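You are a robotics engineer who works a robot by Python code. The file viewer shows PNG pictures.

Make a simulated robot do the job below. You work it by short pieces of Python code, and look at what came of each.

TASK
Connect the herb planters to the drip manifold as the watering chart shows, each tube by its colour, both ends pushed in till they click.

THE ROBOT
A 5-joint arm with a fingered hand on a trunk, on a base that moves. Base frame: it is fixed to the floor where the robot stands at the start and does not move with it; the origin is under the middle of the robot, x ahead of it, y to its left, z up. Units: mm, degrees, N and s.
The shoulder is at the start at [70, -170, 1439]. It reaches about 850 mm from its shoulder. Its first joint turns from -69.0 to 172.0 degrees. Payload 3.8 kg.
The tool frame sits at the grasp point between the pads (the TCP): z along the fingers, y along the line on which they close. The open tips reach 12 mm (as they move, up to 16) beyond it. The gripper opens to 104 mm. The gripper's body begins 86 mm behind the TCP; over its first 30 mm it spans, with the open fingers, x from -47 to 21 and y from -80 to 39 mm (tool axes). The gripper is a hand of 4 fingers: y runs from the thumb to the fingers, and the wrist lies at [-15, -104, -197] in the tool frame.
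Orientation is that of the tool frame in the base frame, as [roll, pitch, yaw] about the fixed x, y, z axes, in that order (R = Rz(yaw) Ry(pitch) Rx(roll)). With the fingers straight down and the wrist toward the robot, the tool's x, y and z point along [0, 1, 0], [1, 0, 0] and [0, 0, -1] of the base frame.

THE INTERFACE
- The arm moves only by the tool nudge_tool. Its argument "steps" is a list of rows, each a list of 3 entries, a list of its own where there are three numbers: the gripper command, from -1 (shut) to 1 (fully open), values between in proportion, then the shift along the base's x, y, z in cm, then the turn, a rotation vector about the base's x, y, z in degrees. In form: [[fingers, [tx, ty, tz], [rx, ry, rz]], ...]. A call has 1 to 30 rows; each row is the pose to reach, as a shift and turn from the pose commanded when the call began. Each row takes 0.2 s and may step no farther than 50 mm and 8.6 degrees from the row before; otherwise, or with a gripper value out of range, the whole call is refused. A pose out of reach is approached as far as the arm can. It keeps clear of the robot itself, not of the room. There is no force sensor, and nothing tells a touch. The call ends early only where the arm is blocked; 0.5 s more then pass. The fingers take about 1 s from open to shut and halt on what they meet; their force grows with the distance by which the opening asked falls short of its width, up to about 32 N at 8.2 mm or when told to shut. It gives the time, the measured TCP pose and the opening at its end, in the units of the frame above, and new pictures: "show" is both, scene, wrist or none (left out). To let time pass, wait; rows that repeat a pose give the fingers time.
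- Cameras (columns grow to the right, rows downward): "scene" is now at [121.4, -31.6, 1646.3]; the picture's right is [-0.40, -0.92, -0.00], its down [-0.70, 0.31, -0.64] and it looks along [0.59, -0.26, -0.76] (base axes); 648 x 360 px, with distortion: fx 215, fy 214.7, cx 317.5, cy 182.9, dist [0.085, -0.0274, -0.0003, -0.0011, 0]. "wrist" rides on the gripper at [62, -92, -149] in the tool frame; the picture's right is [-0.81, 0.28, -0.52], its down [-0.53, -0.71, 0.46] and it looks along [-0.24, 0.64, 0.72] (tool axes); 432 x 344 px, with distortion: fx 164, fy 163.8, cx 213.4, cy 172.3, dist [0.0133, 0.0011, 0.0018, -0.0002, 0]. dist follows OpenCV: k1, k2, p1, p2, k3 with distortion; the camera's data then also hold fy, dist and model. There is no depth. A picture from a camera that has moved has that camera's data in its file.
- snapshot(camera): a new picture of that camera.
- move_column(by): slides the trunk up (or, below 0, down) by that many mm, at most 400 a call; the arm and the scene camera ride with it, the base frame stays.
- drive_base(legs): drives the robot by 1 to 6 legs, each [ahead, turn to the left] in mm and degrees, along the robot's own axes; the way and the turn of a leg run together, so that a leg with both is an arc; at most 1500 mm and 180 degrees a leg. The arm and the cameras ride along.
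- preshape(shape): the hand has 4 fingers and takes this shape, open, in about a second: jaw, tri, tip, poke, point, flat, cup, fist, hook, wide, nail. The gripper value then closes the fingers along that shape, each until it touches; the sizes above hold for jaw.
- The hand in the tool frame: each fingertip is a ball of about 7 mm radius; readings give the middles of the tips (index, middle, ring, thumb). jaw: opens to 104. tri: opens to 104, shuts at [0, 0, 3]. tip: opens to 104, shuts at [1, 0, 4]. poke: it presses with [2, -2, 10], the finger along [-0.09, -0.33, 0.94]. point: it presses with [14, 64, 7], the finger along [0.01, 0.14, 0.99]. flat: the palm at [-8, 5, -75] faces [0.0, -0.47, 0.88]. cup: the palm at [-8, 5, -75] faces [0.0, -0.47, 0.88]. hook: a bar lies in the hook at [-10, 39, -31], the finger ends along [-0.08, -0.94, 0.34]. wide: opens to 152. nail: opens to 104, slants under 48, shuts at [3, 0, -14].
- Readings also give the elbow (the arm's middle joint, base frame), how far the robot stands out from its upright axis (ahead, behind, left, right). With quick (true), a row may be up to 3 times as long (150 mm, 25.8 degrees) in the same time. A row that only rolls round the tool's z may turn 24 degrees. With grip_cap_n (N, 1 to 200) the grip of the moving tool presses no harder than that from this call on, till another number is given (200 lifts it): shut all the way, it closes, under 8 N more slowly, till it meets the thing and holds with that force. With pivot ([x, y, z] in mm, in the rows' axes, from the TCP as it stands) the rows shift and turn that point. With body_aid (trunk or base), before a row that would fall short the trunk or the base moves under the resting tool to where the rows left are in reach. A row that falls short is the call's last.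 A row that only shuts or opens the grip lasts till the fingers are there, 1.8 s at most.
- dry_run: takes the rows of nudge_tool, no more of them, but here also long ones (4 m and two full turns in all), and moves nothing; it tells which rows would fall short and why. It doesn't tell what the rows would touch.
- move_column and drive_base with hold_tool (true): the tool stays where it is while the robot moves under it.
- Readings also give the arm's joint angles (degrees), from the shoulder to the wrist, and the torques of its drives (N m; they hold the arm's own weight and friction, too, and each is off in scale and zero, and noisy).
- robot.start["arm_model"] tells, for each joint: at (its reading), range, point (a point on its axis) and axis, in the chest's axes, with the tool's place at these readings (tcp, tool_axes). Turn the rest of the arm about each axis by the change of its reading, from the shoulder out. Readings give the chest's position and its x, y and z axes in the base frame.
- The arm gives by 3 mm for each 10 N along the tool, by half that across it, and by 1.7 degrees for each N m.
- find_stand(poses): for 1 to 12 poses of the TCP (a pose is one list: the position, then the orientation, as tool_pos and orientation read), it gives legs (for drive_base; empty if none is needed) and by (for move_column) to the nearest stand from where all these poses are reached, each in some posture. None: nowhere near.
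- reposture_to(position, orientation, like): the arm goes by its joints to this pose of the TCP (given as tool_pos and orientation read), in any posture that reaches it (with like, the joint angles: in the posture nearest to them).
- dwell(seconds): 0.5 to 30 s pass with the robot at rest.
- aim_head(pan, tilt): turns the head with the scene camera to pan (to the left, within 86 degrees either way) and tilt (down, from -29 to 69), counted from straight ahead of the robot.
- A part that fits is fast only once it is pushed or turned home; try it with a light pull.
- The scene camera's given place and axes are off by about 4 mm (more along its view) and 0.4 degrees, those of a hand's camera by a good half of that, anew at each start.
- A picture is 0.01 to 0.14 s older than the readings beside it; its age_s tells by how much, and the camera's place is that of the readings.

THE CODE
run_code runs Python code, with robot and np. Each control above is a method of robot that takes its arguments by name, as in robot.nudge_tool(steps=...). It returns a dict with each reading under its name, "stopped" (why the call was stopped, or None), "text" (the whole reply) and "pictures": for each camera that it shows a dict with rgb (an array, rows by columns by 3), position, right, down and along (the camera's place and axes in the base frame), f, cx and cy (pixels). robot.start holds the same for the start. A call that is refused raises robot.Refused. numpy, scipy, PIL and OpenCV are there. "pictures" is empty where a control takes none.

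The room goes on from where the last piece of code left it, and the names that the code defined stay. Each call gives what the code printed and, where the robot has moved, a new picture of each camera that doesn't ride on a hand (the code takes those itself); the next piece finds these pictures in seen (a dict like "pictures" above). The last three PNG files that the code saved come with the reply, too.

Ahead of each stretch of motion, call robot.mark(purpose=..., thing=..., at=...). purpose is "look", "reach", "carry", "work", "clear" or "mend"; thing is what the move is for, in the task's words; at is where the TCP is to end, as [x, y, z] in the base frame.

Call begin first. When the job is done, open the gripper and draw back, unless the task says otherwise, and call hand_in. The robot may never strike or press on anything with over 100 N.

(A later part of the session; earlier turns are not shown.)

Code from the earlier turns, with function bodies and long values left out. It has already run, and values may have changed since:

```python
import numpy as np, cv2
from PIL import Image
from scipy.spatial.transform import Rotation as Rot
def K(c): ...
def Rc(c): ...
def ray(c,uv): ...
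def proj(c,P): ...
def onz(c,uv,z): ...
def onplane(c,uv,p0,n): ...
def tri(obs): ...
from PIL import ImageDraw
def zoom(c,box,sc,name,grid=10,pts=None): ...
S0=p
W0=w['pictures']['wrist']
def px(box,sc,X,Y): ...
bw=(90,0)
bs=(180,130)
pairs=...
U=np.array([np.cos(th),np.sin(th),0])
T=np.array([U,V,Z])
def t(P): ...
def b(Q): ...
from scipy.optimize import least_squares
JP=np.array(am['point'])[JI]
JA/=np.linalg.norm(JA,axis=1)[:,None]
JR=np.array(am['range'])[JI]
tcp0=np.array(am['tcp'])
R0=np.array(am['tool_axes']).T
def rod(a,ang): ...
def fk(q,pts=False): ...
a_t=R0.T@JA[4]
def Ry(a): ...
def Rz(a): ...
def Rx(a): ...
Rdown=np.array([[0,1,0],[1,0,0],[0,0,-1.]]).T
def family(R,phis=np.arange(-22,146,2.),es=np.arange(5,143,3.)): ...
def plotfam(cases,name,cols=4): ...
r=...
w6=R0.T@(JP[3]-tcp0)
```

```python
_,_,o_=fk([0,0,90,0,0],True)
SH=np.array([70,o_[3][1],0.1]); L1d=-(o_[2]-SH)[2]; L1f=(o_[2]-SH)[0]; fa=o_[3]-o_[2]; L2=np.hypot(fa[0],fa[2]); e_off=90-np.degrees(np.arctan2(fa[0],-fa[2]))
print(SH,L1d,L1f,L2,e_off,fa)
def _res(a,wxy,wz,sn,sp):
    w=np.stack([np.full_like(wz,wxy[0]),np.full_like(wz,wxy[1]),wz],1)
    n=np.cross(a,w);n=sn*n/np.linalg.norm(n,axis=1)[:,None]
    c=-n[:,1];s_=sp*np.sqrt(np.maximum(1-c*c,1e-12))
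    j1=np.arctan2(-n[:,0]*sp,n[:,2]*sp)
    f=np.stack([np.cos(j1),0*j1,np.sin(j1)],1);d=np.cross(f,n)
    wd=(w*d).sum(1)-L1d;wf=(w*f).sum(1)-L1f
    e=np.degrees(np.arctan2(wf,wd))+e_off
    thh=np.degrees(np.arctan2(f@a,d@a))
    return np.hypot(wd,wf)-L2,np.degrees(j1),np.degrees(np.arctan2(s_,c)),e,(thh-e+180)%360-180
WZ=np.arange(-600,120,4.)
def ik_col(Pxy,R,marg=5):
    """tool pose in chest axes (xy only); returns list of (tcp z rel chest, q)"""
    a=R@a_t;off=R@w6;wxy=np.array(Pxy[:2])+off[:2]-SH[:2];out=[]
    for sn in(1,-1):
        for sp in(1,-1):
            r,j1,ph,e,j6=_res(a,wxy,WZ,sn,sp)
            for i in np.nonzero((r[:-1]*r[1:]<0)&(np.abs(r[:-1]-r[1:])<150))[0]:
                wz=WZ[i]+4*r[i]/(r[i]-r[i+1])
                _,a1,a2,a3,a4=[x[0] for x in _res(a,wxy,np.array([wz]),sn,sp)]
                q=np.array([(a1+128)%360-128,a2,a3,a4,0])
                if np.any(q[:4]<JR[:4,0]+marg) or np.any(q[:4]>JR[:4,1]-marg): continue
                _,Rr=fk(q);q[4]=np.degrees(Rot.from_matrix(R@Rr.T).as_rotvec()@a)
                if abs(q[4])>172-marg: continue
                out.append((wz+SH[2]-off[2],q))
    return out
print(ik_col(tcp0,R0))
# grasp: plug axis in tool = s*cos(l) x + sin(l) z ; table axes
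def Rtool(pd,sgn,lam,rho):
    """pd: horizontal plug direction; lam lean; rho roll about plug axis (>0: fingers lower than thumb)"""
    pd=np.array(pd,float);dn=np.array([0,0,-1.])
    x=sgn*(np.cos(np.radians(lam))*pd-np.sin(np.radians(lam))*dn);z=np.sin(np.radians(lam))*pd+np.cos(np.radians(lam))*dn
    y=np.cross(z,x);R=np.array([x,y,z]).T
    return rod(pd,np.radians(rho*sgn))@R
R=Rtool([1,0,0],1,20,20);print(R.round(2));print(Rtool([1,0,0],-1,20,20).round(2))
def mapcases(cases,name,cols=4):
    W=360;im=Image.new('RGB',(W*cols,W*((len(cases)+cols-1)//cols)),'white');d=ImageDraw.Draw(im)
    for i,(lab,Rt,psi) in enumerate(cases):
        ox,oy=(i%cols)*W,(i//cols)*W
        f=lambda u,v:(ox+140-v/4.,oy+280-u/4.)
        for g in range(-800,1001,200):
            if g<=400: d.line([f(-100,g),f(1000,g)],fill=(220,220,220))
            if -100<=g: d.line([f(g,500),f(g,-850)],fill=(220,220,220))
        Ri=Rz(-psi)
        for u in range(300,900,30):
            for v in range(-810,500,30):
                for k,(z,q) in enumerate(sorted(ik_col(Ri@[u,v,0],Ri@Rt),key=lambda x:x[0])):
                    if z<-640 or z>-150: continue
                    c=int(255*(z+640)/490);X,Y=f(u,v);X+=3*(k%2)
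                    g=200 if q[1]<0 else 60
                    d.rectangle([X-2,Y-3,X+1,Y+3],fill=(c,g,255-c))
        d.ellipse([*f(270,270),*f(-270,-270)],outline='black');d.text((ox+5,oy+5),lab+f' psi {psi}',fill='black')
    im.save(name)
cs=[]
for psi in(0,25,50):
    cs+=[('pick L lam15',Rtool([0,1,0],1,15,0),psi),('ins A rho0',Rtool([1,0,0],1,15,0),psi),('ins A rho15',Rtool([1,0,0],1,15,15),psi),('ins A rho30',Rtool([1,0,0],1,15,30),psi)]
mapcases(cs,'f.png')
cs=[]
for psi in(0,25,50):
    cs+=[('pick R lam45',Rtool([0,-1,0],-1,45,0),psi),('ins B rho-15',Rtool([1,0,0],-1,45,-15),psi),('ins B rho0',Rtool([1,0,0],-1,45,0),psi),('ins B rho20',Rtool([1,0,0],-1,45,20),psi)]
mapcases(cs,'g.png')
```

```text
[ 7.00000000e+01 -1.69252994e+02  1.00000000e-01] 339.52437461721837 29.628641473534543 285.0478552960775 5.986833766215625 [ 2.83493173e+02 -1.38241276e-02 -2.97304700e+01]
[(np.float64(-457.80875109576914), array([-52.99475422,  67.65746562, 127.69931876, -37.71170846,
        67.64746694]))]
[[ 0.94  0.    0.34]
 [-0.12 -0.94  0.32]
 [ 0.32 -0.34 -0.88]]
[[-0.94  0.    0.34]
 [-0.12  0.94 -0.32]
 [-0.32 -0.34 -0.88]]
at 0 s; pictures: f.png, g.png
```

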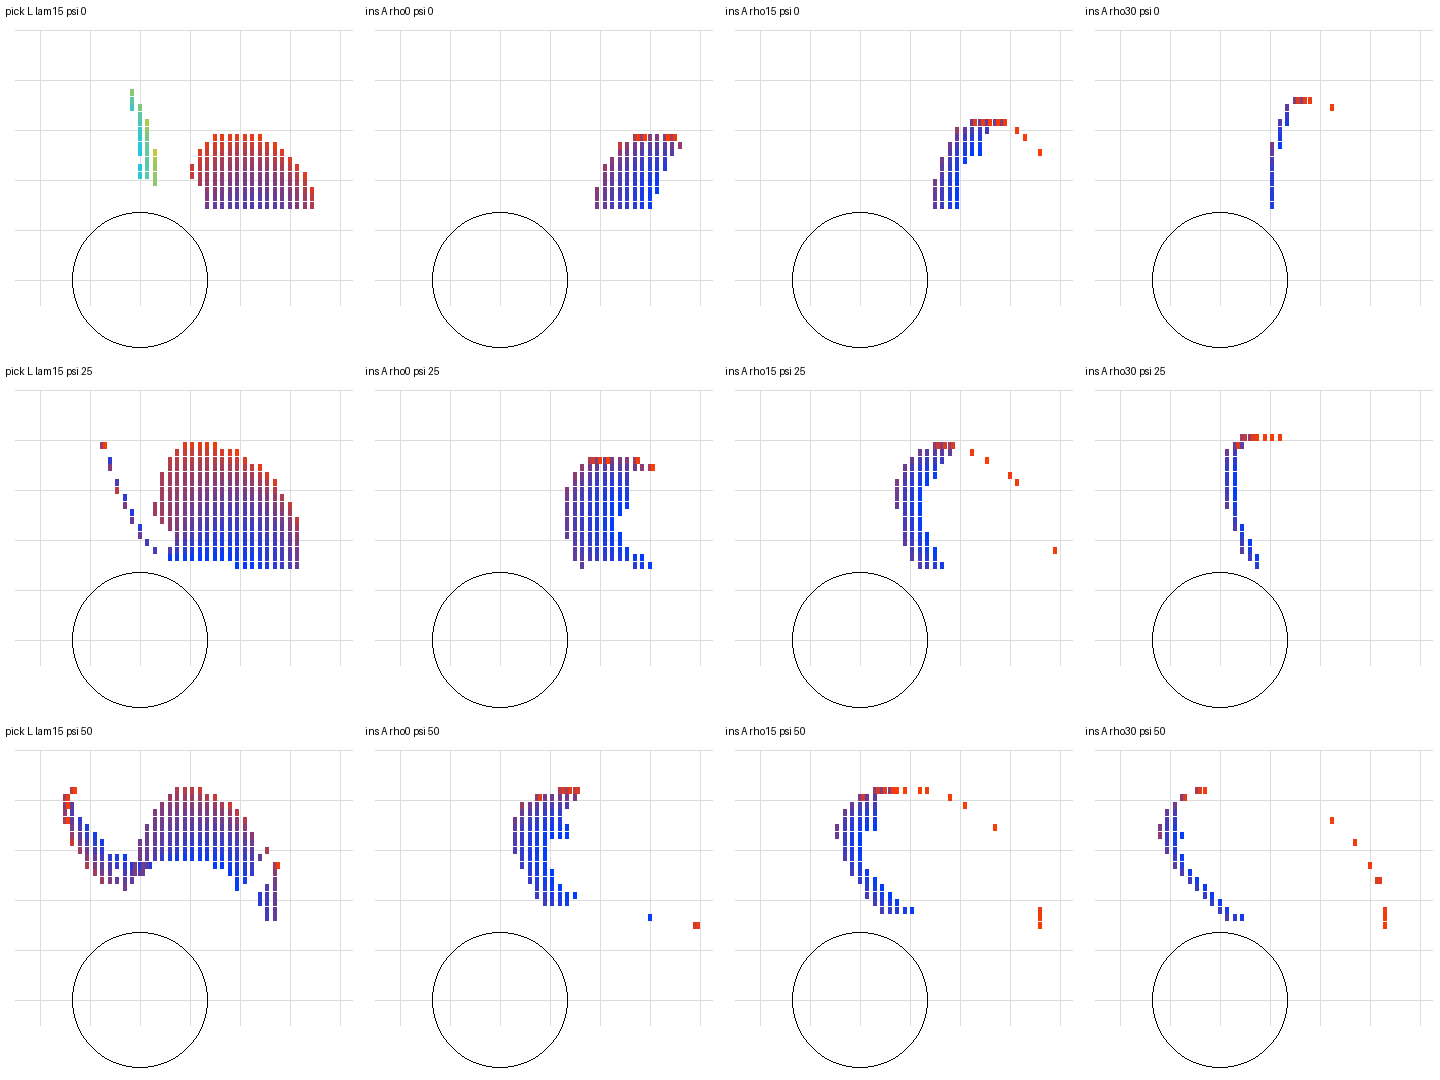

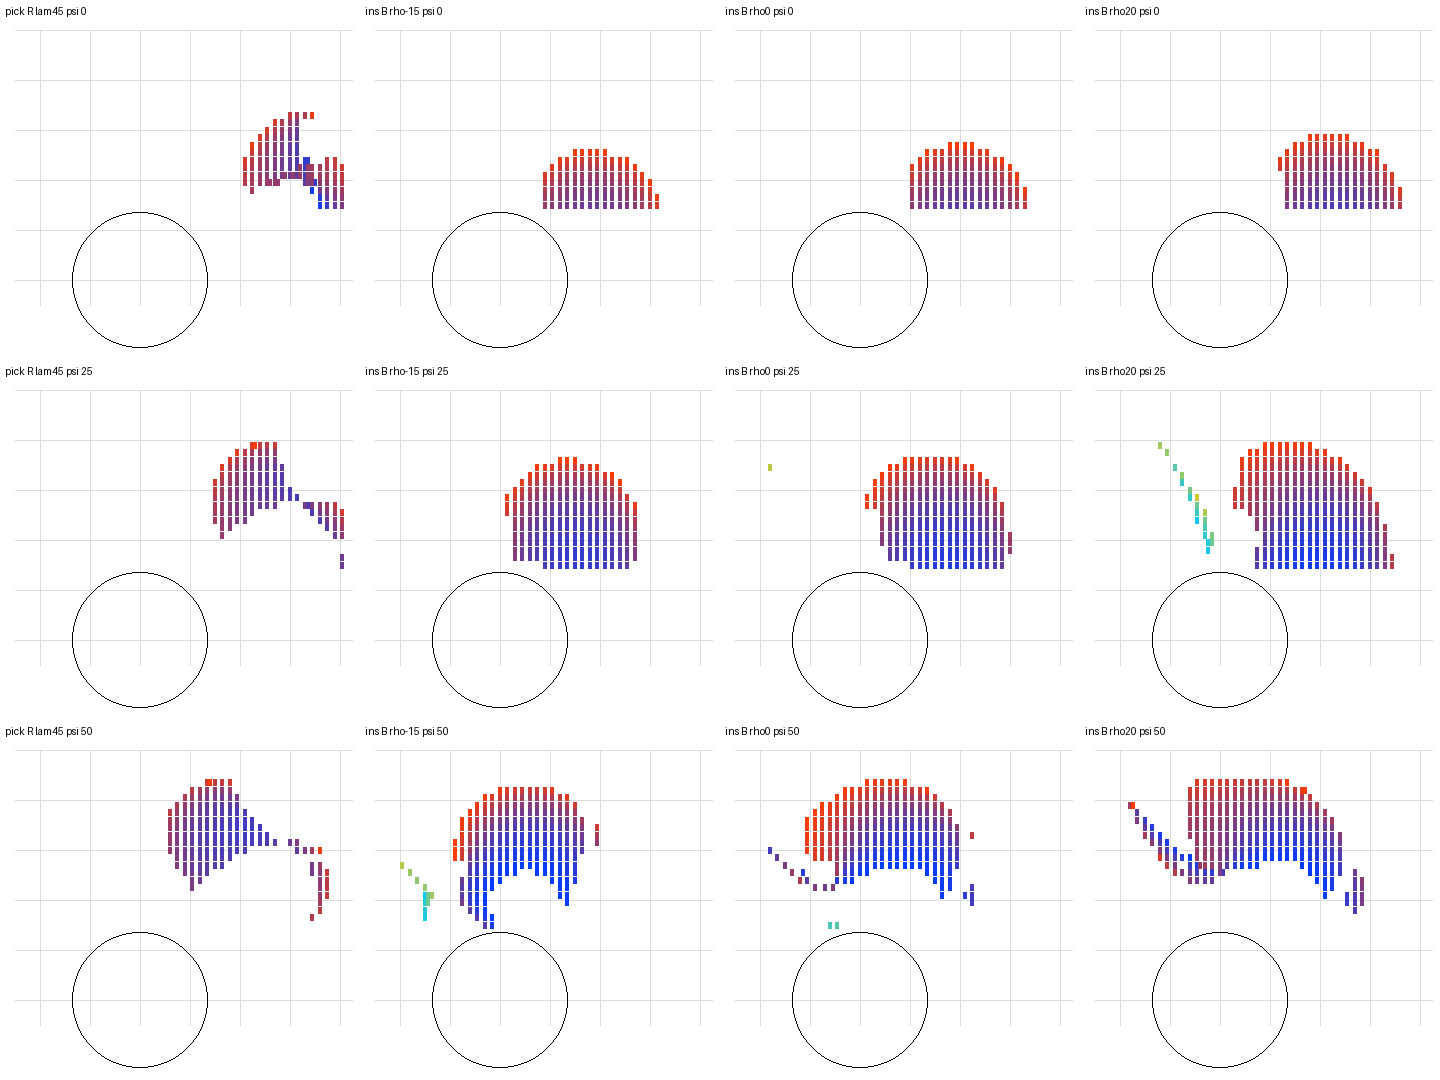

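```python
robot.mark(purpose='reach',thing='orange tube, left plug',at=[866,2,846])
r=robot.preshape(shape='tip');print(r['text'])
W1=robot.snapshot(camera='wrist')['pictures']['wrist'];S1=robot.snapshot(camera='scene')['pictures']['scene']
zoom(S1,(360,210,480,300),10,'a.png')
zoom(W1,(170,115,330,290),6,'w.png')
```

```text
time_s: 0.9
tool_pos: [280.7, -329.4, 980.5]
orientation: [180.0, -0.1, 90.0]
width: 98.5
shape: tip
fingertips: [[0.2, 57.7, 1.9], [-8.5, -3.9, -41.0], [-25.6, -7.3, -50.0], [0.2, -58.8, 2.0]]
joint angles: [-53.0, 67.7, 0.0, 127.7, 0.0, -37.7, 67.7]
joint torques: [0.57, 6.88, 0.08, 3.85, -0.02, 0.22, 0.02]
elbow: [-14.0, -486.6, 1338.3]
trunk travel left (down, up): [-891.0, 49.0]
robot x, y, heading: [-0.6, 1.3, -0.1]
stands out: [348.0, 272.0, 309.0, 562.0]
chest position: [-0.1, -0.8, 1437.9]
chest axes: [[1.0, 0.0, 0.0], [0.0, 1.0, 0.0003], [0.0, -0.0003, 1.0]]
head pan, tilt: [-23.5, 49.9]
at 1 s; pictures: scene, a.png, w.png
```

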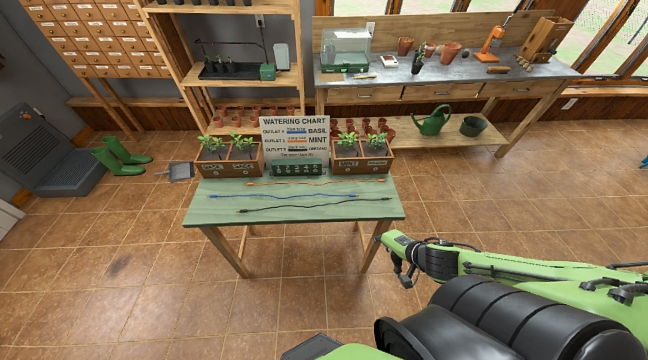

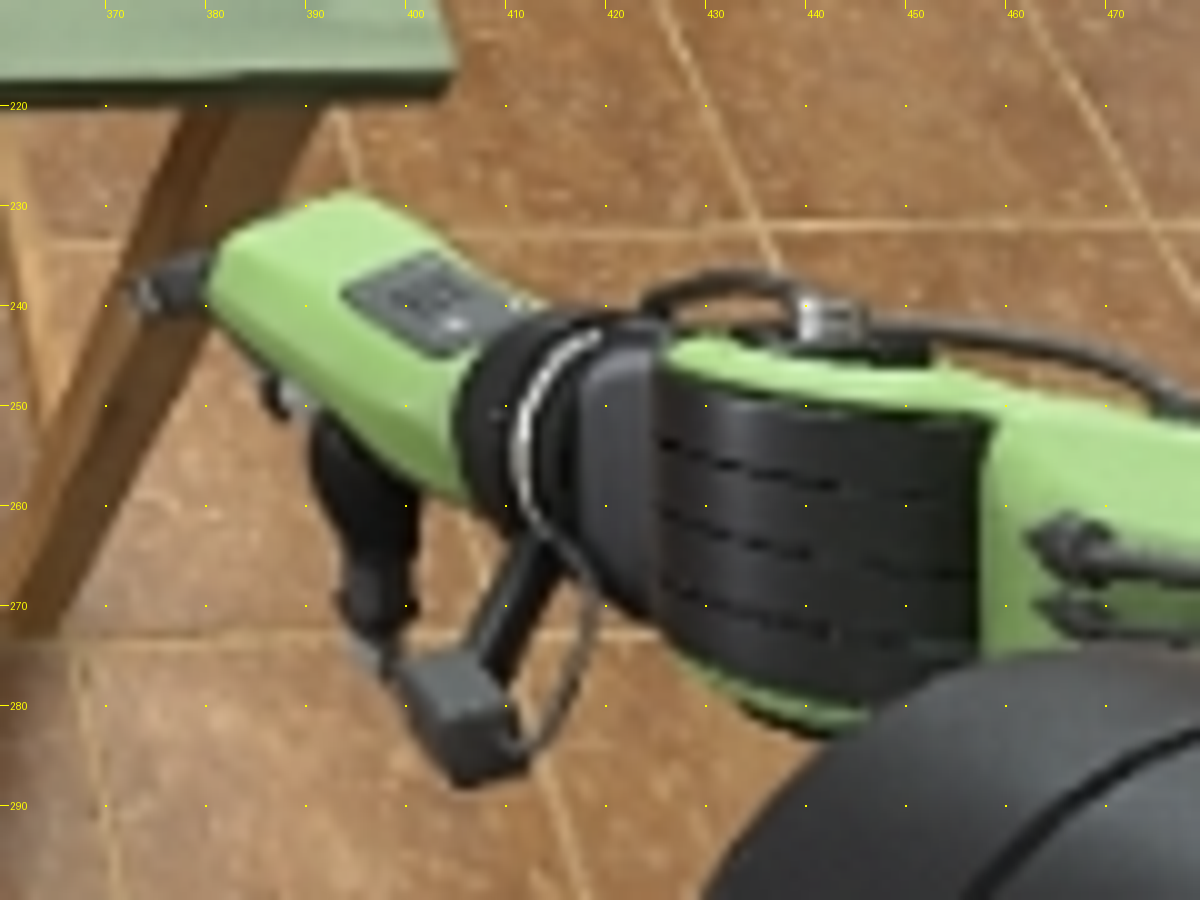

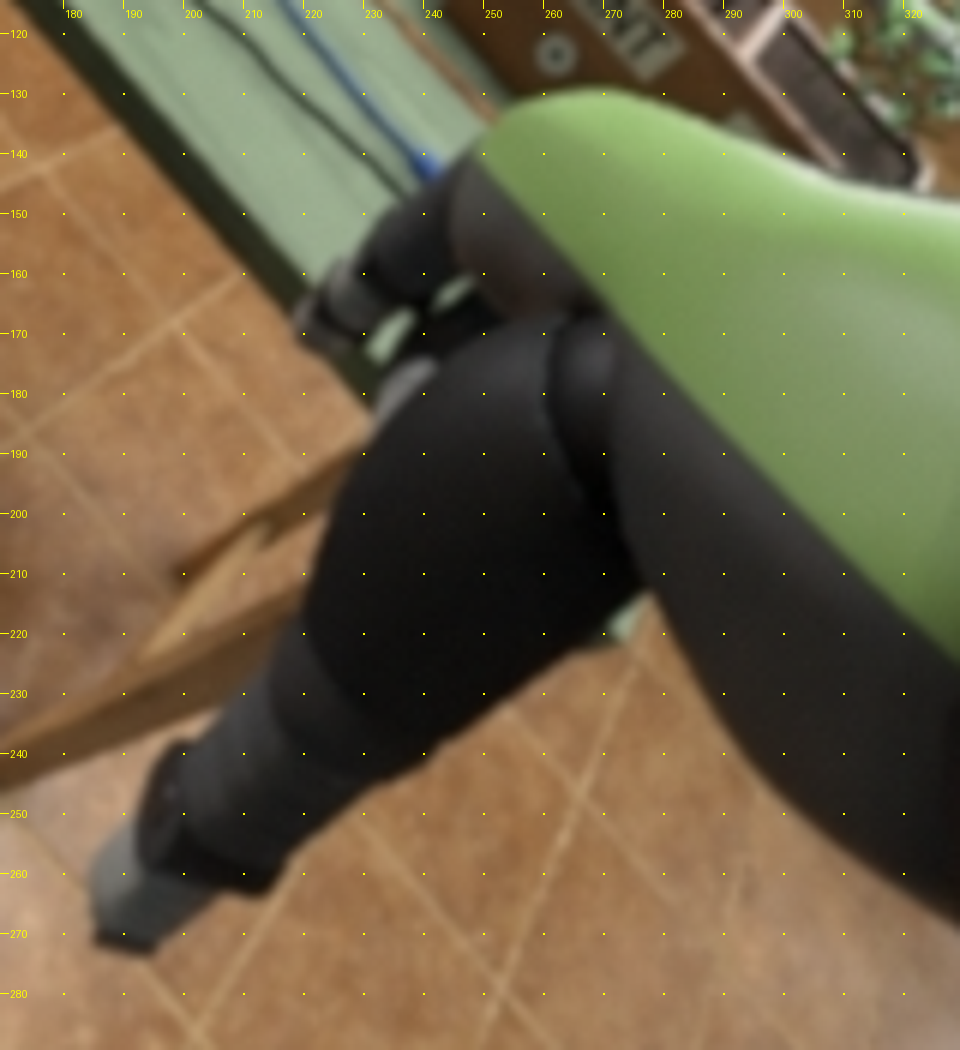

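```python
print('mid knuckle',R0.T@(tri([(S1,(387,250)),(W1,(236,179))])[0]-np.array(r['tool_pos'])))
import time
ZT=838.;ZP=873.
def opts(st,pk,pd,ins,sgn,lams,rhos):
    bu,bv,psi=st;Ri=Rz(-psi);best=None
    for lam in lams:
        A=[(ZT+11-z,q) for z,q in ik_col(Ri@[pk[0]-bu,pk[1]-bv,0],Ri@Rtool(pd,sgn,lam,0),8) if q[1]>8]
        A=[x for x in A if 1130<x[0]<1480]
        if not A: continue
        for rho in rhos:
            B=[(ZP+4-z,q) for z,q in ik_col(Ri@[ins[0]-bu,ins[1]-bv,0],Ri@Rtool([1,0,0],sgn,lam,rho),8) if q[1]>8]
            for zb,qb in B:
                if not 1130<zb<1480: continue
                for za,qa in A:
                    c=abs(za-zb)/100+np.linalg.norm(qa[:4]-qb[:4])/100+max(0,30-min(qa[2],qb[2]))/20+abs(rho-5)/60
                    if best is None or c<best[0]: best=(c,lam,rho,za,zb,qa.round(0),qb.round(0))
    return best
LP=[((809,315),(840,178)),((742,469),(840,477)),((655,317),(840,88))]
t0=time.time();res=[]
for psi in(10,20,30,40,50,65):
    for bu in(150,200,250,300):
        for bv in(350,420,490,560,630,700):
            o=[]
            for pk,ins in LP:
                x=opts((bu,bv,psi),pk,[0,1,0],ins,1,(15,22,30),(-10,0,7,14,21,28));
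                if x is None: break
                o.append(x)
            else: res.append((sum(x[0] for x in o),(bu,bv,psi),o))
res.sort(key=lambda x:x[0]);print(time.time()-t0,len(res))
for c,st,o in res[:8]:
    print(round(c,2),st)
    for x in o: print('   ',[np.round(y,1).tolist() for y in x])
```

```text
mid knuckle [  9.85482827  -2.92021473 -57.22524818]
10.629023551940918 30
3.15 (300, 630, 30)
    [1.2, 30, -10, 1359.2, 1354.9, [-45.0, 64.0, 74.0, 19.0, 105.0], [-37.0, 60.0, 89.0, -70.0, 159.0]]
    [1.1, 22, 14, 1355.6, 1347.1, [-46.0, 54.0, 111.0, -24.0, 90.0], [-7.0, 30.0, 109.0, -100.0, 134.0]]
    [0.8, 30, 0, 1456.7, 1462.7, [-47.0, 43.0, 67.0, 27.0, 84.0], [-16.0, 48.0, 41.0, -28.0, 143.0]]
3.64 (300, 490, 30)
    [1.2, 30, 0, 1317.5, 1345.1, [-45.0, 67.0, 103.0, -10.0, 108.0], [-26.0, 50.0, 105.0, -85.0, 151.0]]
    [1.8, 15, 28, 1424.7, 1353.5, [-22.0, 14.0, 103.0, -43.0, 45.0], [5.0, 14.0, 104.0, -103.0, 128.0]]
    [0.7, 22, 0, 1462.7, 1462.0, [-44.0, 31.0, 93.0, -8.0, 67.0], [-17.0, 43.0, 71.0, -60.0, 138.0]]
3.75 (200, 490, 40)
    [1.3, 30, -10, 1324.8, 1338.0, [-42.0, 69.0, 84.0, 1.0, 117.0], [-19.0, 53.0, 87.0, -84.0, 149.0]]
    [1.6, 30, 21, 1240.9, 1273.6, [-43.0, 78.0, 121.0, -36.0, 126.0], [10.0, 30.0, 103.0, -106.0, 142.0]]
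    [0.9, 30, 0, 1470.3, 1458.7, [-38.0, 38.0, 74.0, 8.0, 86.0], [-10.0, 46.0, 47.0, -44.0, 146.0]]
3.84 (300, 560, 30)
    [1.2, 22, -10, 1350.5, 1358.9, [-47.0, 67.0, 94.0, -6.0, 103.0], [-24.0, 52.0, 95.0, -85.0, 142.0]]
    [1.7, 30, 28, 1287.5, 1341.5, [-45.0, 59.0, 124.0, -31.0, 100.0], [-8.0, 24.0, 113.0, -92.0, 143.0]]
    [1.0, 30, 0, 1455.7, 1436.0, [-47.0, 39.0, 80.0, 14.0, 80.0], [-27.0, 50.0, 68.0, -48.0, 151.0]]
4.0 (300, 700, 30)
    [1.4, 30, -10, 1345.3, 1372.6, [-45.0, 65.0, 59.0, 34.0, 107.0], [-37.0, 60.0, 75.0, -55.0, 159.0]]
    [1.0, 15, 7, 1404.5, 1413.6, [-45.0, 51.0, 98.0, -17.0, 83.0], [-8.0, 33.0, 93.0, -91.0, 129.0]]
    [1.6, 22, -10, 1465.2, 1429.2, [-45.0, 44.0, 57.0, 30.0, 81.0], [-6.0, 51.0, 25.0, -27.0, 128.0]]
4.31 (250, 700, 30)
    [1.9, 30, -10, 1301.5, 1371.8, [-45.0, 73.0, 59.0, 34.0, 114.0], [-23.0, 57.0, 64.0, -52.0, 146.0]]
    [1.1, 22, 7, 1358.6, 1365.9, [-47.0, 63.0, 97.0, -9.0, 100.0], [-4.0, 36.0, 95.0, -91.0, 131.0]]
    [1.4, 30, -10, 1415.5, 1380.3, [-46.0, 52.0, 57.0, 37.0, 93.0], [-9.0, 55.0, 33.0, -28.0, 135.0]]
4.32 (300, 700, 20)
    [1.6, 30, -10, 1285.3, 1329.9, [-47.0, 79.0, 74.0, 26.0, 113.0], [-24.0, 60.0, 84.0, -63.0, 143.0]]
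    [1.5, 22, 14, 1306.5, 1335.8, [-49.0, 72.0, 113.0, -18.0, 101.0], [-2.0, 29.0, 107.0, -97.0, 123.0]]
    [1.2, 22, -10, 1409.0, 1393.3, [-51.0, 56.0, 77.0, 18.0, 85.0], [-4.0, 51.0, 47.0, -42.0, 120.0]]
4.42 (250, 630, 30)
    [1.5, 30, -10, 1316.7, 1350.9, [-45.0, 72.0, 73.0, 19.0, 113.0], [-24.0, 57.0, 81.0, -68.0, 148.0]]
    [1.6, 22, 14, 1307.7, 1353.6, [-47.0, 70.0, 113.0, -26.0, 106.0], [1.0, 30.0, 98.0, -96.0, 130.0]]
    [1.4, 22, -10, 1447.4, 1412.5, [-46.0, 47.0, 74.0, 13.0, 84.0], [-7.0, 51.0, 45.0, -46.0, 129.0]]
at 1 s; pictures: none, as the robot has not moved
```

```python
def arc(p,leg):
    x,y,h=p;d,a=leg;hr=np.radians(h);ar=np.radians(a)
    ch=d if abs(a)<1e-6 else d*2*np.sin(ar/2)/ar
    return np.array([x+ch*np.cos(hr+ar/2),y+ch*np.sin(hr+ar/2),h+a])
def base_t(r):
    x,y,h=r['robot x, y, heading'];Q=t([x,y,0]);return np.array([Q[0],Q[1],h+21.3])
def plan3(p0,p1,d1,d3,x0):
    def f(x):
        p=p0
        for l in [(d1,x[0]),(x[1],0),(d3,x[2])]: p=arc(p,l)
        return p-np.array(p1)
    x=least_squares(f,x0).x;return [[d1,round(x[0],1)],[round(x[1],1),0],[d3,round(x[2],1)]]
legs=plan3(base_t(r),(290,620,30),120,100,[45,500,-35]);print(legs)
robot.mark(purpose='reach',thing='orange tube, left plug',at=[866,2,846])
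r=robot.drive_base(legs=legs);print(r['text']);print(base_t(r));S2a=r['pictures']['scene']
r=robot.aim_head(pan=-52,tilt=52);S2=r['pictures']['scene'];print(r['head pan, tilt'])
W2=robot.snapshot(camera='wrist')['pictures']['wrist']
Image.fromarray(S2['rgb']).resize((1296,720),Image.BICUBIC).save('a.png')
Image.fromarray(W2['rgb']).resize((1296,1032),Image.BICUBIC).save('w.png')
```

```text
[[120, np.float64(50.7)], [np.float64(482.5), 0], [100, np.float64(-41.9)]]
time_s: 8.3
tool_pos: [823.4, 169.5, 981.7]
orientation: [180.0, 0.0, 97.7]
width: 98.4
shape: tip
fingertips: [[0.2, 57.7, 1.9], [-8.9, -4.0, -46.2], [-24.6, -6.9, -54.7], [-0.7, -60.0, 2.0]]
joint angles: [-53.0, 67.8, 0.0, 127.8, 0.0, -37.8, 67.8]
joint torques: [0.4, 7.67, 0.0, 3.61, -0.03, 0.19, 0.04]
elbow: [550.4, -22.3, 1337.4]
trunk travel left (down, up): [-891.0, 49.0]
robot x, y, heading: [498.1, 457.2, 7.5]
stands out: [348.0, 272.0, 309.0, 563.0]
chest position: [500.1, 458.3, 1438.3]
chest axes: [[0.9909, 0.1343, -0.0003], [-0.1343, 0.9909, 0.0004], [0.0003, -0.0003, 1.0]]
head pan, tilt: [-23.5, 49.9]
[297.99693789 606.90466715  28.8       ]
[-52.0, 51.9]
at 10 s; pictures: scene, a.png, w.png
```

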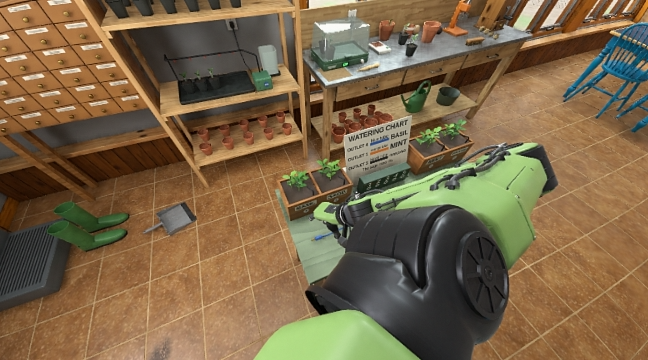

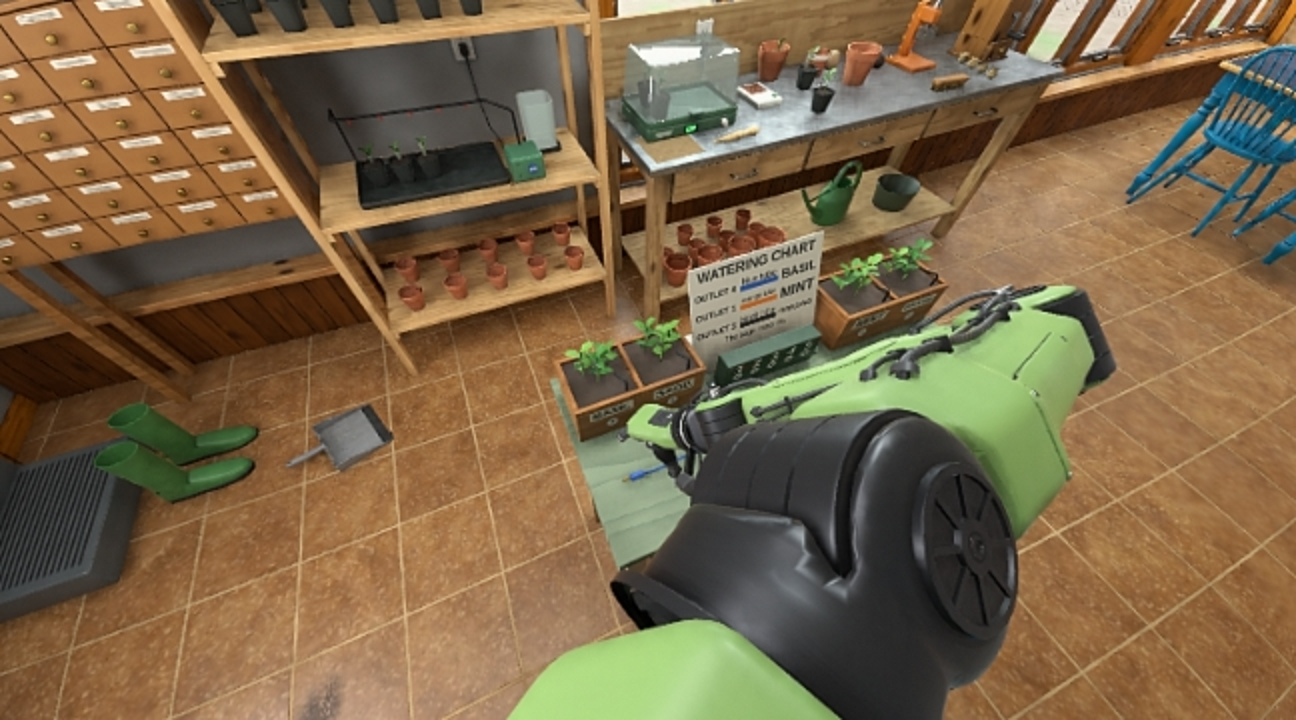

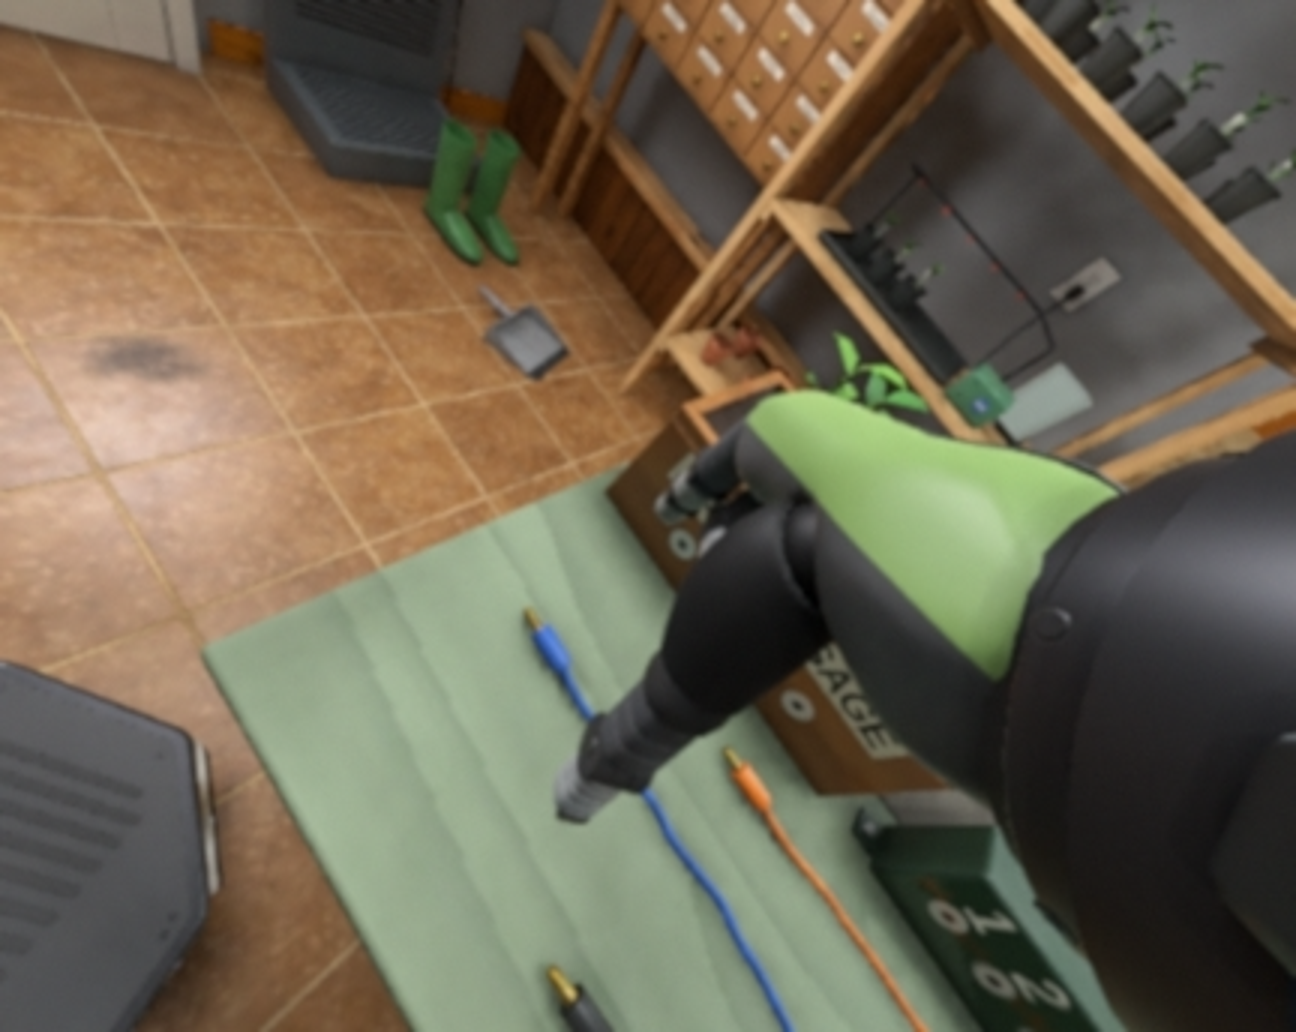

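```python
zoom(W2,(160,160,300,290),9,'w.png')
zoom(W2,(170,280,350,344),8,'w2.png')
zoom(S2,(270,150,480,260),7,'a.png')
print({k:v for k,v in W2.items() if k!='rgb'})
```

```text
{'position': array([ 723.8,  219. , 1129.9]), 'right': array([ 0.3833, -0.7656,  0.5166]), 'down': array([-0.6349, -0.6246, -0.4546]), 'along': array([ 0.6707, -0.1538, -0.7256]), 'f': 164.0, 'cx': 213.4, 'cy': 172.3, 'fy': 163.8, 'dist': array([ 0.0133,  0.0011,  0.0018, -0.0002,  0.    ]), 'model': 'radial', 'age_s': 0.043}
at 10 s; pictures: w.png, w2.png, a.png
```

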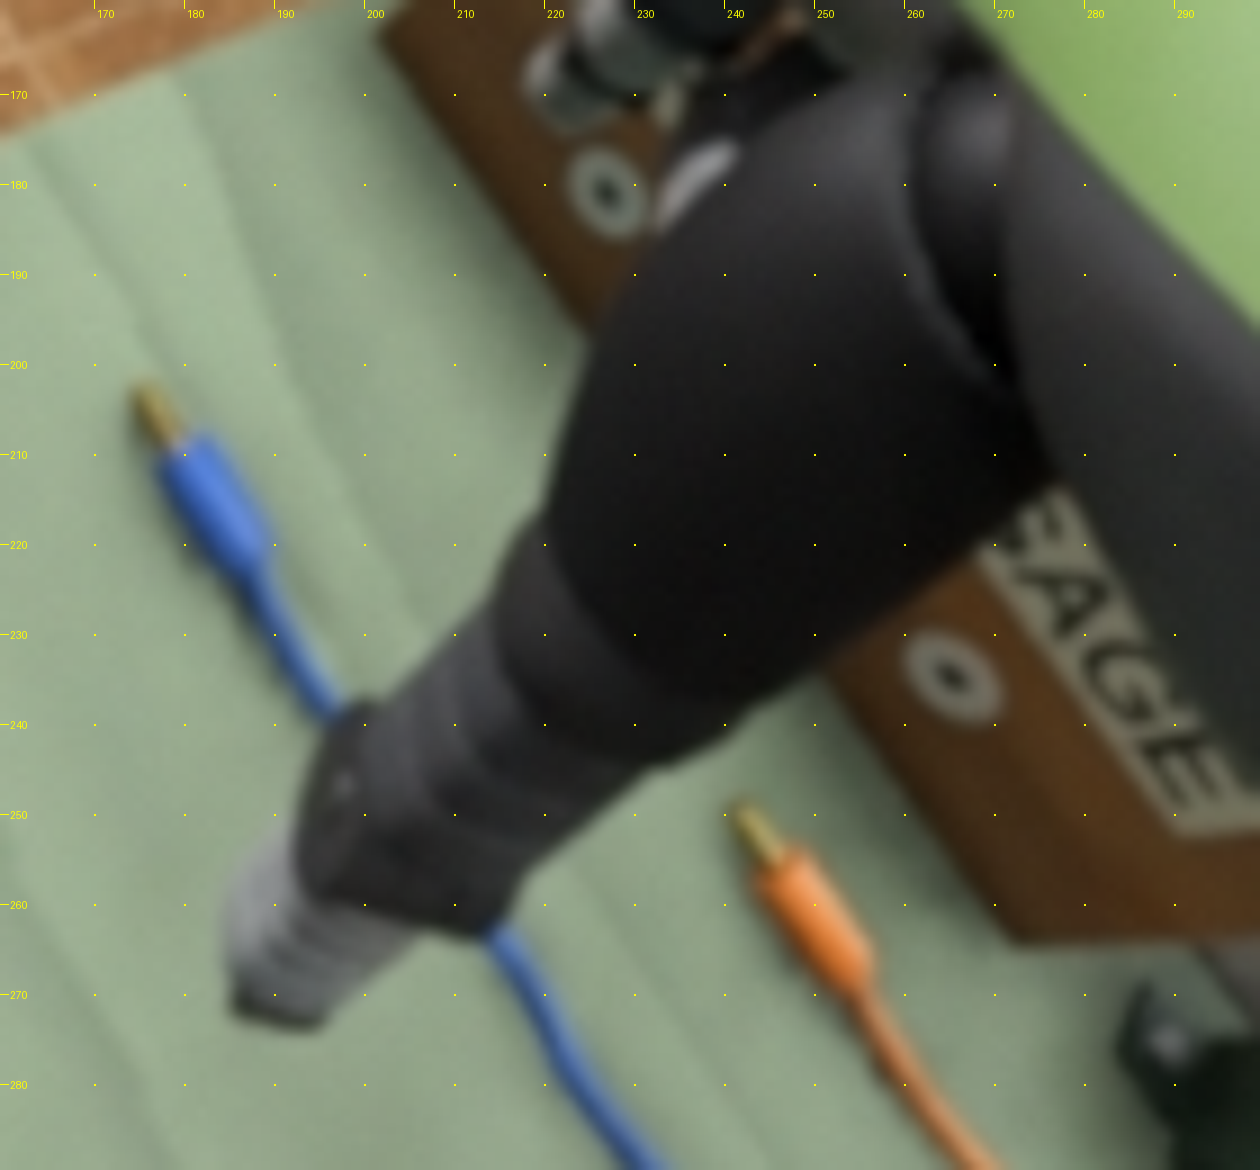

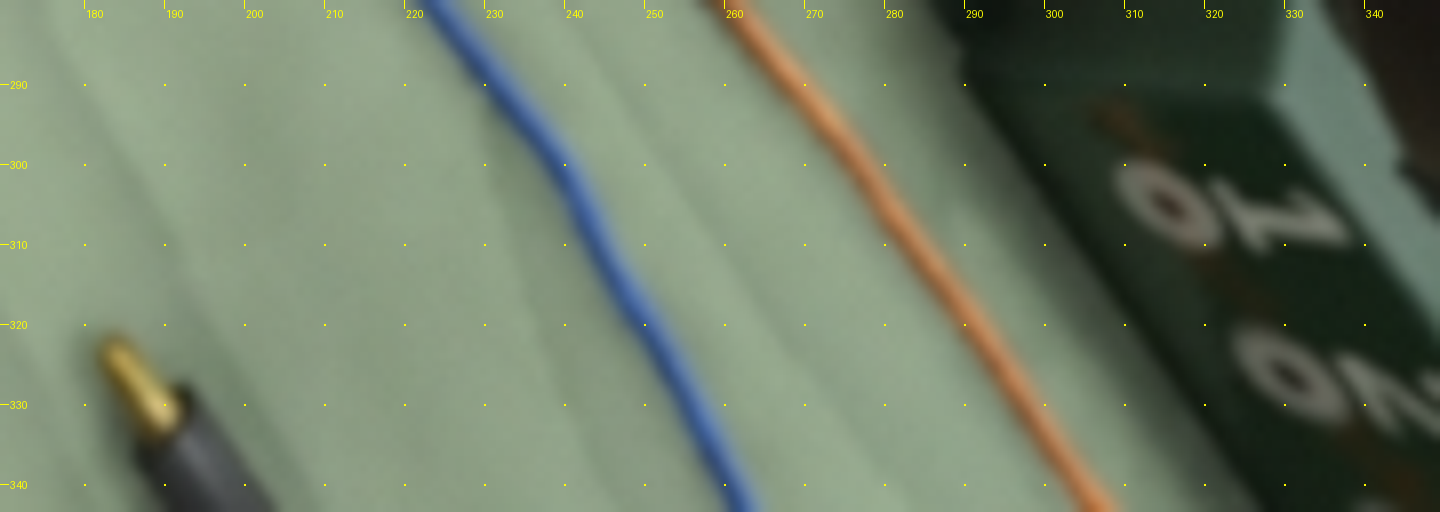

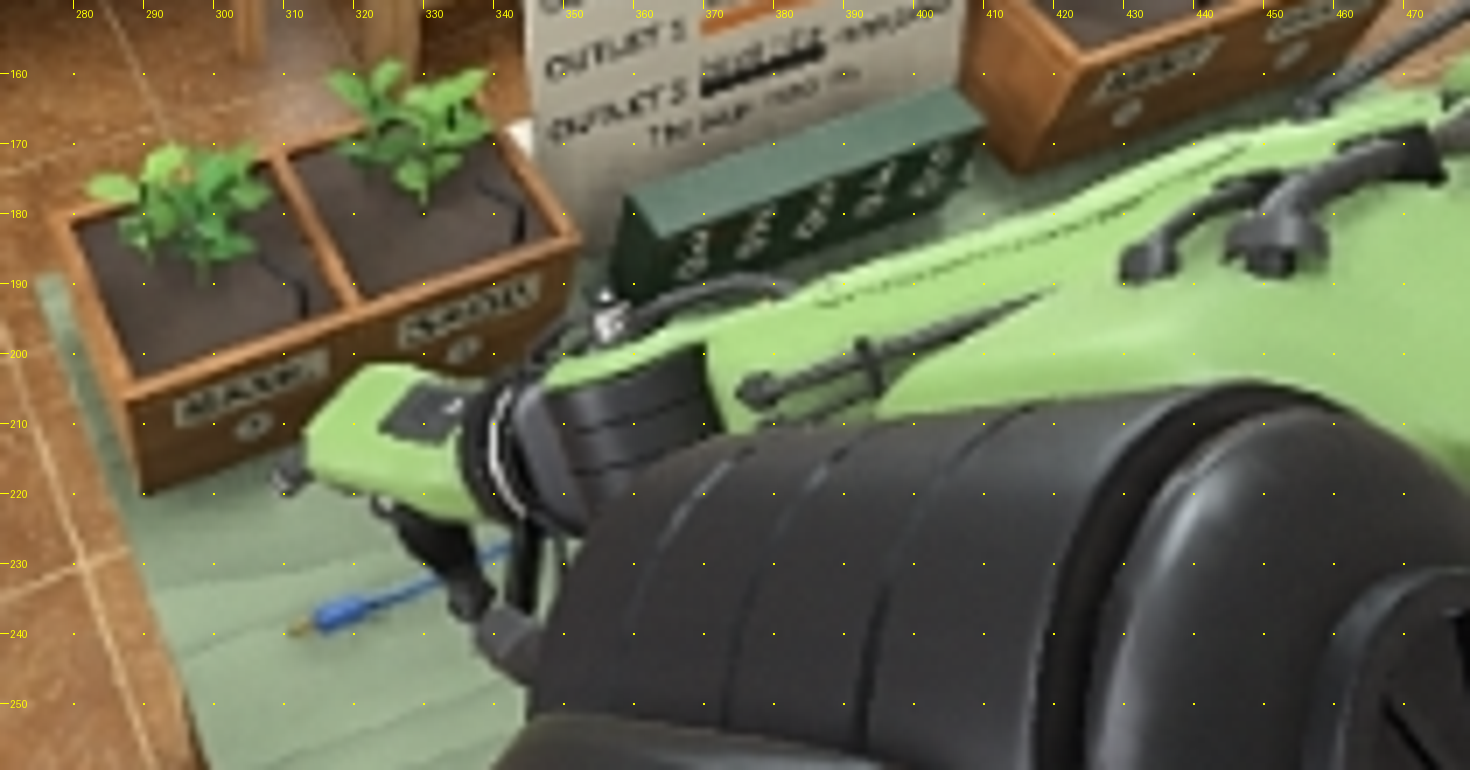

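```python
from scipy.ndimage import gaussian_filter
def rays_grid(c,x0,y0,w,h,ss):
    xs=x0+(np.arange(w*ss)+.5)/ss-.5;ys=y0+(np.arange(h*ss)+.5)/ss-.5
    g=np.stack(np.meshgrid(xs,ys),-1).reshape(-1,1,2)
    n=cv2.undistortPointsIter(g,K(c),np.array(c['dist'],float),None,None,(3,30,1e-8))[:,0]
    d=np.c_[n,np.ones(len(n))]@Rc(c);d/=np.linalg.norm(d,axis=1)[:,None]
    return d.reshape(h*ss,w*ss,3)
def sm(x,k): return np.clip(.5+x/k,0,1)
def ringfit(c,uv,u_wall=860,ri=3.6,ro=10.,free=True,maskfn=None,rmax=13.5,show=None):
    o=t(c['position']);P0=t(onplane(c,uv,b([u_wall,0,0]),U))
    ang=np.linspace(0,6.28,20);pp=proj(c,[b(P0+[0,18*np.cos(a),18*np.sin(a)]) for a in ang])
    x0,y0=np.floor(pp.min(0)-3).astype(int);x1,y1=np.ceil(pp.max(0)+3).astype(int)
    H,Wd=c['rgb'].shape[:2];x0=max(x0,0);y0=max(y0,0);x1=min(x1,Wd);y1=min(y1,H)
    w,h=x1-x0,y1-y0;ss=4
    D=rays_grid(c,x0,y0,w,h,ss)@T.T;X=o+D*((u_wall-o[0])/D[...,0])[...,None]
    img=c['rgb'][y0:y1,x0:x1].astype(float)
    dn=lambda a:a.reshape(h,ss,w,ss).mean((1,3))
    k=np.linalg.norm(P0-o)/c['f']/ss*1.5
    m=dn(np.hypot(X[...,1]-P0[1],X[...,2]-P0[2]))<rmax
    if maskfn is not None:
        gx,gy=np.meshgrid(np.arange(x0,x1),np.arange(y0,y1));m&=maskfn(gx,gy)
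    def model(x):
        r_=np.hypot(X[...,1]-x[0],X[...,2]-x[1]);a,bb=(x[3],x[4]) if free else (ri,ro)
        A=dn(gaussian_filter(sm(a-r_,k),abs(x[2])*ss));B=dn(gaussian_filter(sm(bb-r_,k),abs(x[2])*ss))
        M=np.stack([A,B,np.ones_like(A)],-1);co=np.linalg.lstsq(M[m],img[m],rcond=None)[0];return M@co
    x=least_squares(lambda x:(model(x)-img)[m].ravel(),[P0[1],P0[2],.9]+([ri,ro] if free else []),diff_step=None,x_scale=1,loss='soft_l1',f_scale=6)
    P=np.array([u_wall,x.x[0],x.x[1]])
    if show:
        Image.fromarray(np.clip(np.hstack([img,model(x.x)*m[...,None]]),0,255).astype('uint8')).resize((w*2*12,h*12),Image.BICUBIC).save(show)
    return proj(c,b(P))[0],P,x.x[2:],np.sqrt(np.mean(x.fun**2))
PORT={'basil':477,'sage':339,'o1':178,'o2':133,'o3':88,'o4':44,'o5':-1,'mint':-161,'oreg':-299}
OBS=[]
def addport(c,cn,name,uv,**kw):
    o=ringfit(c,uv,**kw);print(cn,name,o[0].round(2),o[1].round(1),o[2].round(2),round(o[3],1));OBS.append((cn,name,o[0]));CAM[cn]=c
CAM={}
for name,uv in [('sage',(265.3,234.6)),('basil',(226.8,180.8)),('o1',(315.4,305)),('o2',(330.6,326.2))]:
    addport(W2,'W2',name,uv,rmax=12.5,show='r_%s.png'%name if name in('sage','o1') else None)
```

```text
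W2 sage [265.39 234.73] [860.  328.2 867.6] [ 0.65  3.88 11.65] 2.6
W2 basil [227.05 181.03] [860.  470.4 867.5] [ 0.82  3.95 12.33] 1.8
W2 o1 [315.51 305.07] [860.  161.8 867.8] [ 0.67  4.18 11.19] 3.0
W2 o2 [330.82 326.5 ] [860.  115.6 867.9] [ 0.68  4.14 10.68] 3.5
at 10 s; pictures: r_sage.png, r_o1.png
```

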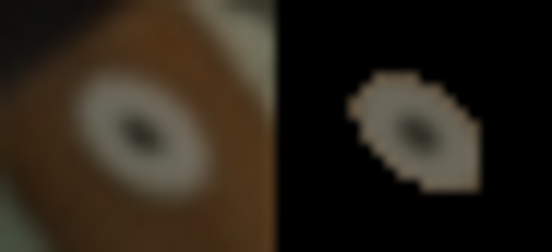

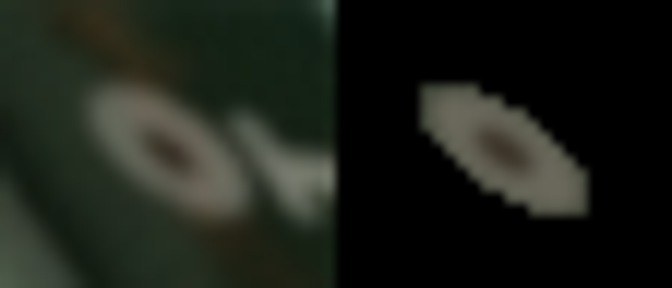

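```python
OBS=[];CAM={}
for name,uv in [('sage',(265.3,234.6)),('basil',(226.8,180.8)),('o1',(315.4,305)),('o2',(330.6,326.2))]:
    addport(W2,'W2',name,uv,rmax=15,u_wall=854)
for name in ['sage','o1','o2','o3','o4','o5','mint']:
    addport(W0,'W0',name,px(bw,6,*pairs[name][1]),rmax=15,u_wall=856)
for name,a in [('basil',(252,301)),('oreg',(1368,272))]+[(n,pairs[n][0]) for n in ['sage','o1','o2','o3','o4','o5','mint']]:
    addport(S0,'S0',name,px(bs,7,*a),rmax=17,u_wall=856,free=False,ri=4,ro=11.5)
for name,a in [('basil',(254,425)),('sage',(464,349)),('mint',(1127,111)),('oreg',(1292,54))]:
    addport(S2,'S2',name,px((270,150),7,*a),rmax=18,u_wall=856,free=False,ri=4,ro=11.5)
def camfix(c,m,n=None):
    """apply mount correction m (3 shift mm in cam axes, 3 rot deg in cam axes)"""
    if n is not None: m=m+n
    R=Rc(c);c2=dict(c);c2['position']=np.array(c['position'])+R.T@m[:3]
    R2=Rot.from_rotvec(np.radians(m[3:])).as_matrix().T@R
    c2['right'],c2['down'],c2['along']=R2;return c2
def bundle(extra=None,verbose=True,sig_pose=(0.5,0.1)):
    names=sorted({o[1] for o in OBS});cams=sorted({o[0] for o in OBS})
    names=[n for n in names if sum(o[1]==n for o in OBS)>1]
    P0=np.array([tri([(CAM[c],uv) for c,n,uv in OBS if n==nm])[0] for nm in names])
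    def un(x): return x[:6],x[6:12],x[12:12+6*len(cams)].reshape(-1,6),x[12+6*len(cams):].reshape(-1,3)
    def f(x):
        mw,ms,nz,P=un(x);rr=[mw/np.array([1.5,1.5,2.5,.2,.2,.2]),ms/np.array([2.5,2.5,4,.35,.35,.35]),(nz/np.repeat(sig_pose,3)).ravel()]
        for i,cn in enumerate(cams):
            c=camfix(CAM[cn],mw if cn[0]=='W' else ms,nz[i]);ob=[o for o in OBS if o[0]==cn and o[1] in names]
            if ob: rr.append(((proj(c,[P[names.index(o[1])] for o in ob])-np.array([o[2] for o in ob]))/0.2).ravel())
        if extra: rr.append(extra(mw,dict(zip(names,P))))
        return np.concatenate(rr)
    so=least_squares(f,np.r_[np.zeros(12+6*len(cams)),P0.ravel()],loss='soft_l1',f_scale=2.)
    mw,ms,nz,P=un(so.x);cov=np.linalg.inv(so.jac.T@so.jac);sd=np.sqrt(np.diag(cov))
    if verbose:
        print('mw',mw.round(2),'+-',sd[:6].round(2));print('ms',ms.round(2));print('cost',round(2*so.cost,1),'n',len(so.fun)-len(so.x))
        for cn,n in zip(cams,nz): print('  ',cn,n.round(2))
        for nm,p_,s_ in zip(names,P,sd[12+6*len(cams):].reshape(-1,3)): print(nm,t(p_).round(1),s_.round(1))
    return mw,ms,dict(zip(cams,nz)),{n:t(p_) for n,p_ in zip(names,P)}
MW,MS,NZ,PT=bundle()
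```

```text
W2 sage [265.43 234.72] [854.  331.4 873.7] [ 0.75  3.79 11.85] 3.1
W2 basil [227.11 181.03] [854.  470.3 873.5] [ 0.86  3.96 11.93] 3.9
W2 o1 [315.47 305.04] [854.  168.8 873.7] [ 0.78  4.08 11.37] 5.4
W2 o2 [330.85 326.44] [854.  123.7 874. ] [ 0.82  4.01 11.18] 6.1
W0 sage [170.65  18.12] [856.  338.6 874.1] [ 0.8   3.75 12.14] 1.8
W0 o1 [200.13  52.32] [856.  178.6 874. ] [ 0.52 -1.8  12.25] 5.5
W0 o2 [208.3   61.77] [856.  134.  873.9] [ 0.84  0.58 11.82] 3.5
W0 o3 [216.43  71.12] [856.   89.7 874. ] [ 0.75  4.54 11.05] 3.8
W0 o4 [224.55  80.54] [856.   45.2 873.8] [1.06 7.97 9.02] 3.4
W0 o5 [232.74  89.84] [8.56e+02 7.00e-01 8.74e+02] [1.01 6.92 9.17] 5.1
W0 mint [262.2  123.67] [ 856.  -160.1  873.8] [1.3  1.35 9.99] 1.1
S0 basil [215.61 172.59] [856.  473.8 877.2] [0.24] 5.7
S0 oreg [375.01 168.34] [ 856.  -298.1  876.3] [0.53] 5.5
S0 sage [245.06 171.82] [856.  336.8 877.6] [-0.29] 4.0
S0 o1 [278.48 170.62] [856.  176.7 879.9] [0.49] 19.1
S0 o2 [287.57 170.74] [856.  132.9 877.3] [0.02] 6.8
S0 o3 [296.71 170.56] [856.   88.3 876.9] [-0.01] 8.1
S0 o4 [305.78 170.44] [856.   43.9 875.9] [0.01] 13.0
S0 o5 [314.83 170.06] [ 8.560e+02 -7.000e-01  8.768e+02] [0.3] 6.4
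S0 mint [347.21 169.23] [ 856.  -160.8  876. ] [0.42] 5.0
S2 basil [305.8  210.38] [856.  468.4 870.8] [0.29] 3.5
S2 sage [335.71 199.53] [856.  330.6 870.8] [0.35] 5.5
S2 mint [430.56 165.63] [ 856.  -170.9  870.3] [0.34] 3.5
S2 oreg [454.04 157.26] [ 856.  -309.6  870.5] [0.31] 1.9
mw [ 0.04 -0.02 -0.37  0.18 -0.03 -0.  ] +- [1.43 1.41 2.19 0.16 0.18 0.12]
ms [-0.24  0.21  0.68 -0.17 -0.    0.02]
cost 4.7 n 21
   S0 [ 0.    0.05  0.02 -0.04  0.   -0.01]
   S2 [-0.01 -0.04 -0.01  0.02 -0.    0.02]
   W0 [ 0.02 -0.03 -0.07  0.03  0.01 -0.  ]
   W2 [-0.01  0.03  0.06  0.01 -0.01  0.  ]
basil [848.9 471.2 879.2] [2.6 2.1 3.2]
mint [ 847.9 -158.7  879. ] [3.2 2.3 2.8]
o1 [849.1 176.3 879.2] [2.3 2.3 2.5]
o2 [849.  132.2 879.3] [2.3 2.3 2.5]
o3 [848.2  88.1 879.3] [3.2 2.2 2.8]
o4 [847.4  43.8 879.4] [3.3 2.2 2.8]
o5 [ 8.477e+02 -1.000e-01  8.796e+02] [3.4 2.2 2.9]
oreg [ 847.9 -295.3  879. ] [3.6 3.2 3.7]
sage [849.  335.1 879.2] [2.2 2.2 2.6]
at 10 s; pictures: none, as the robot has not moved
```

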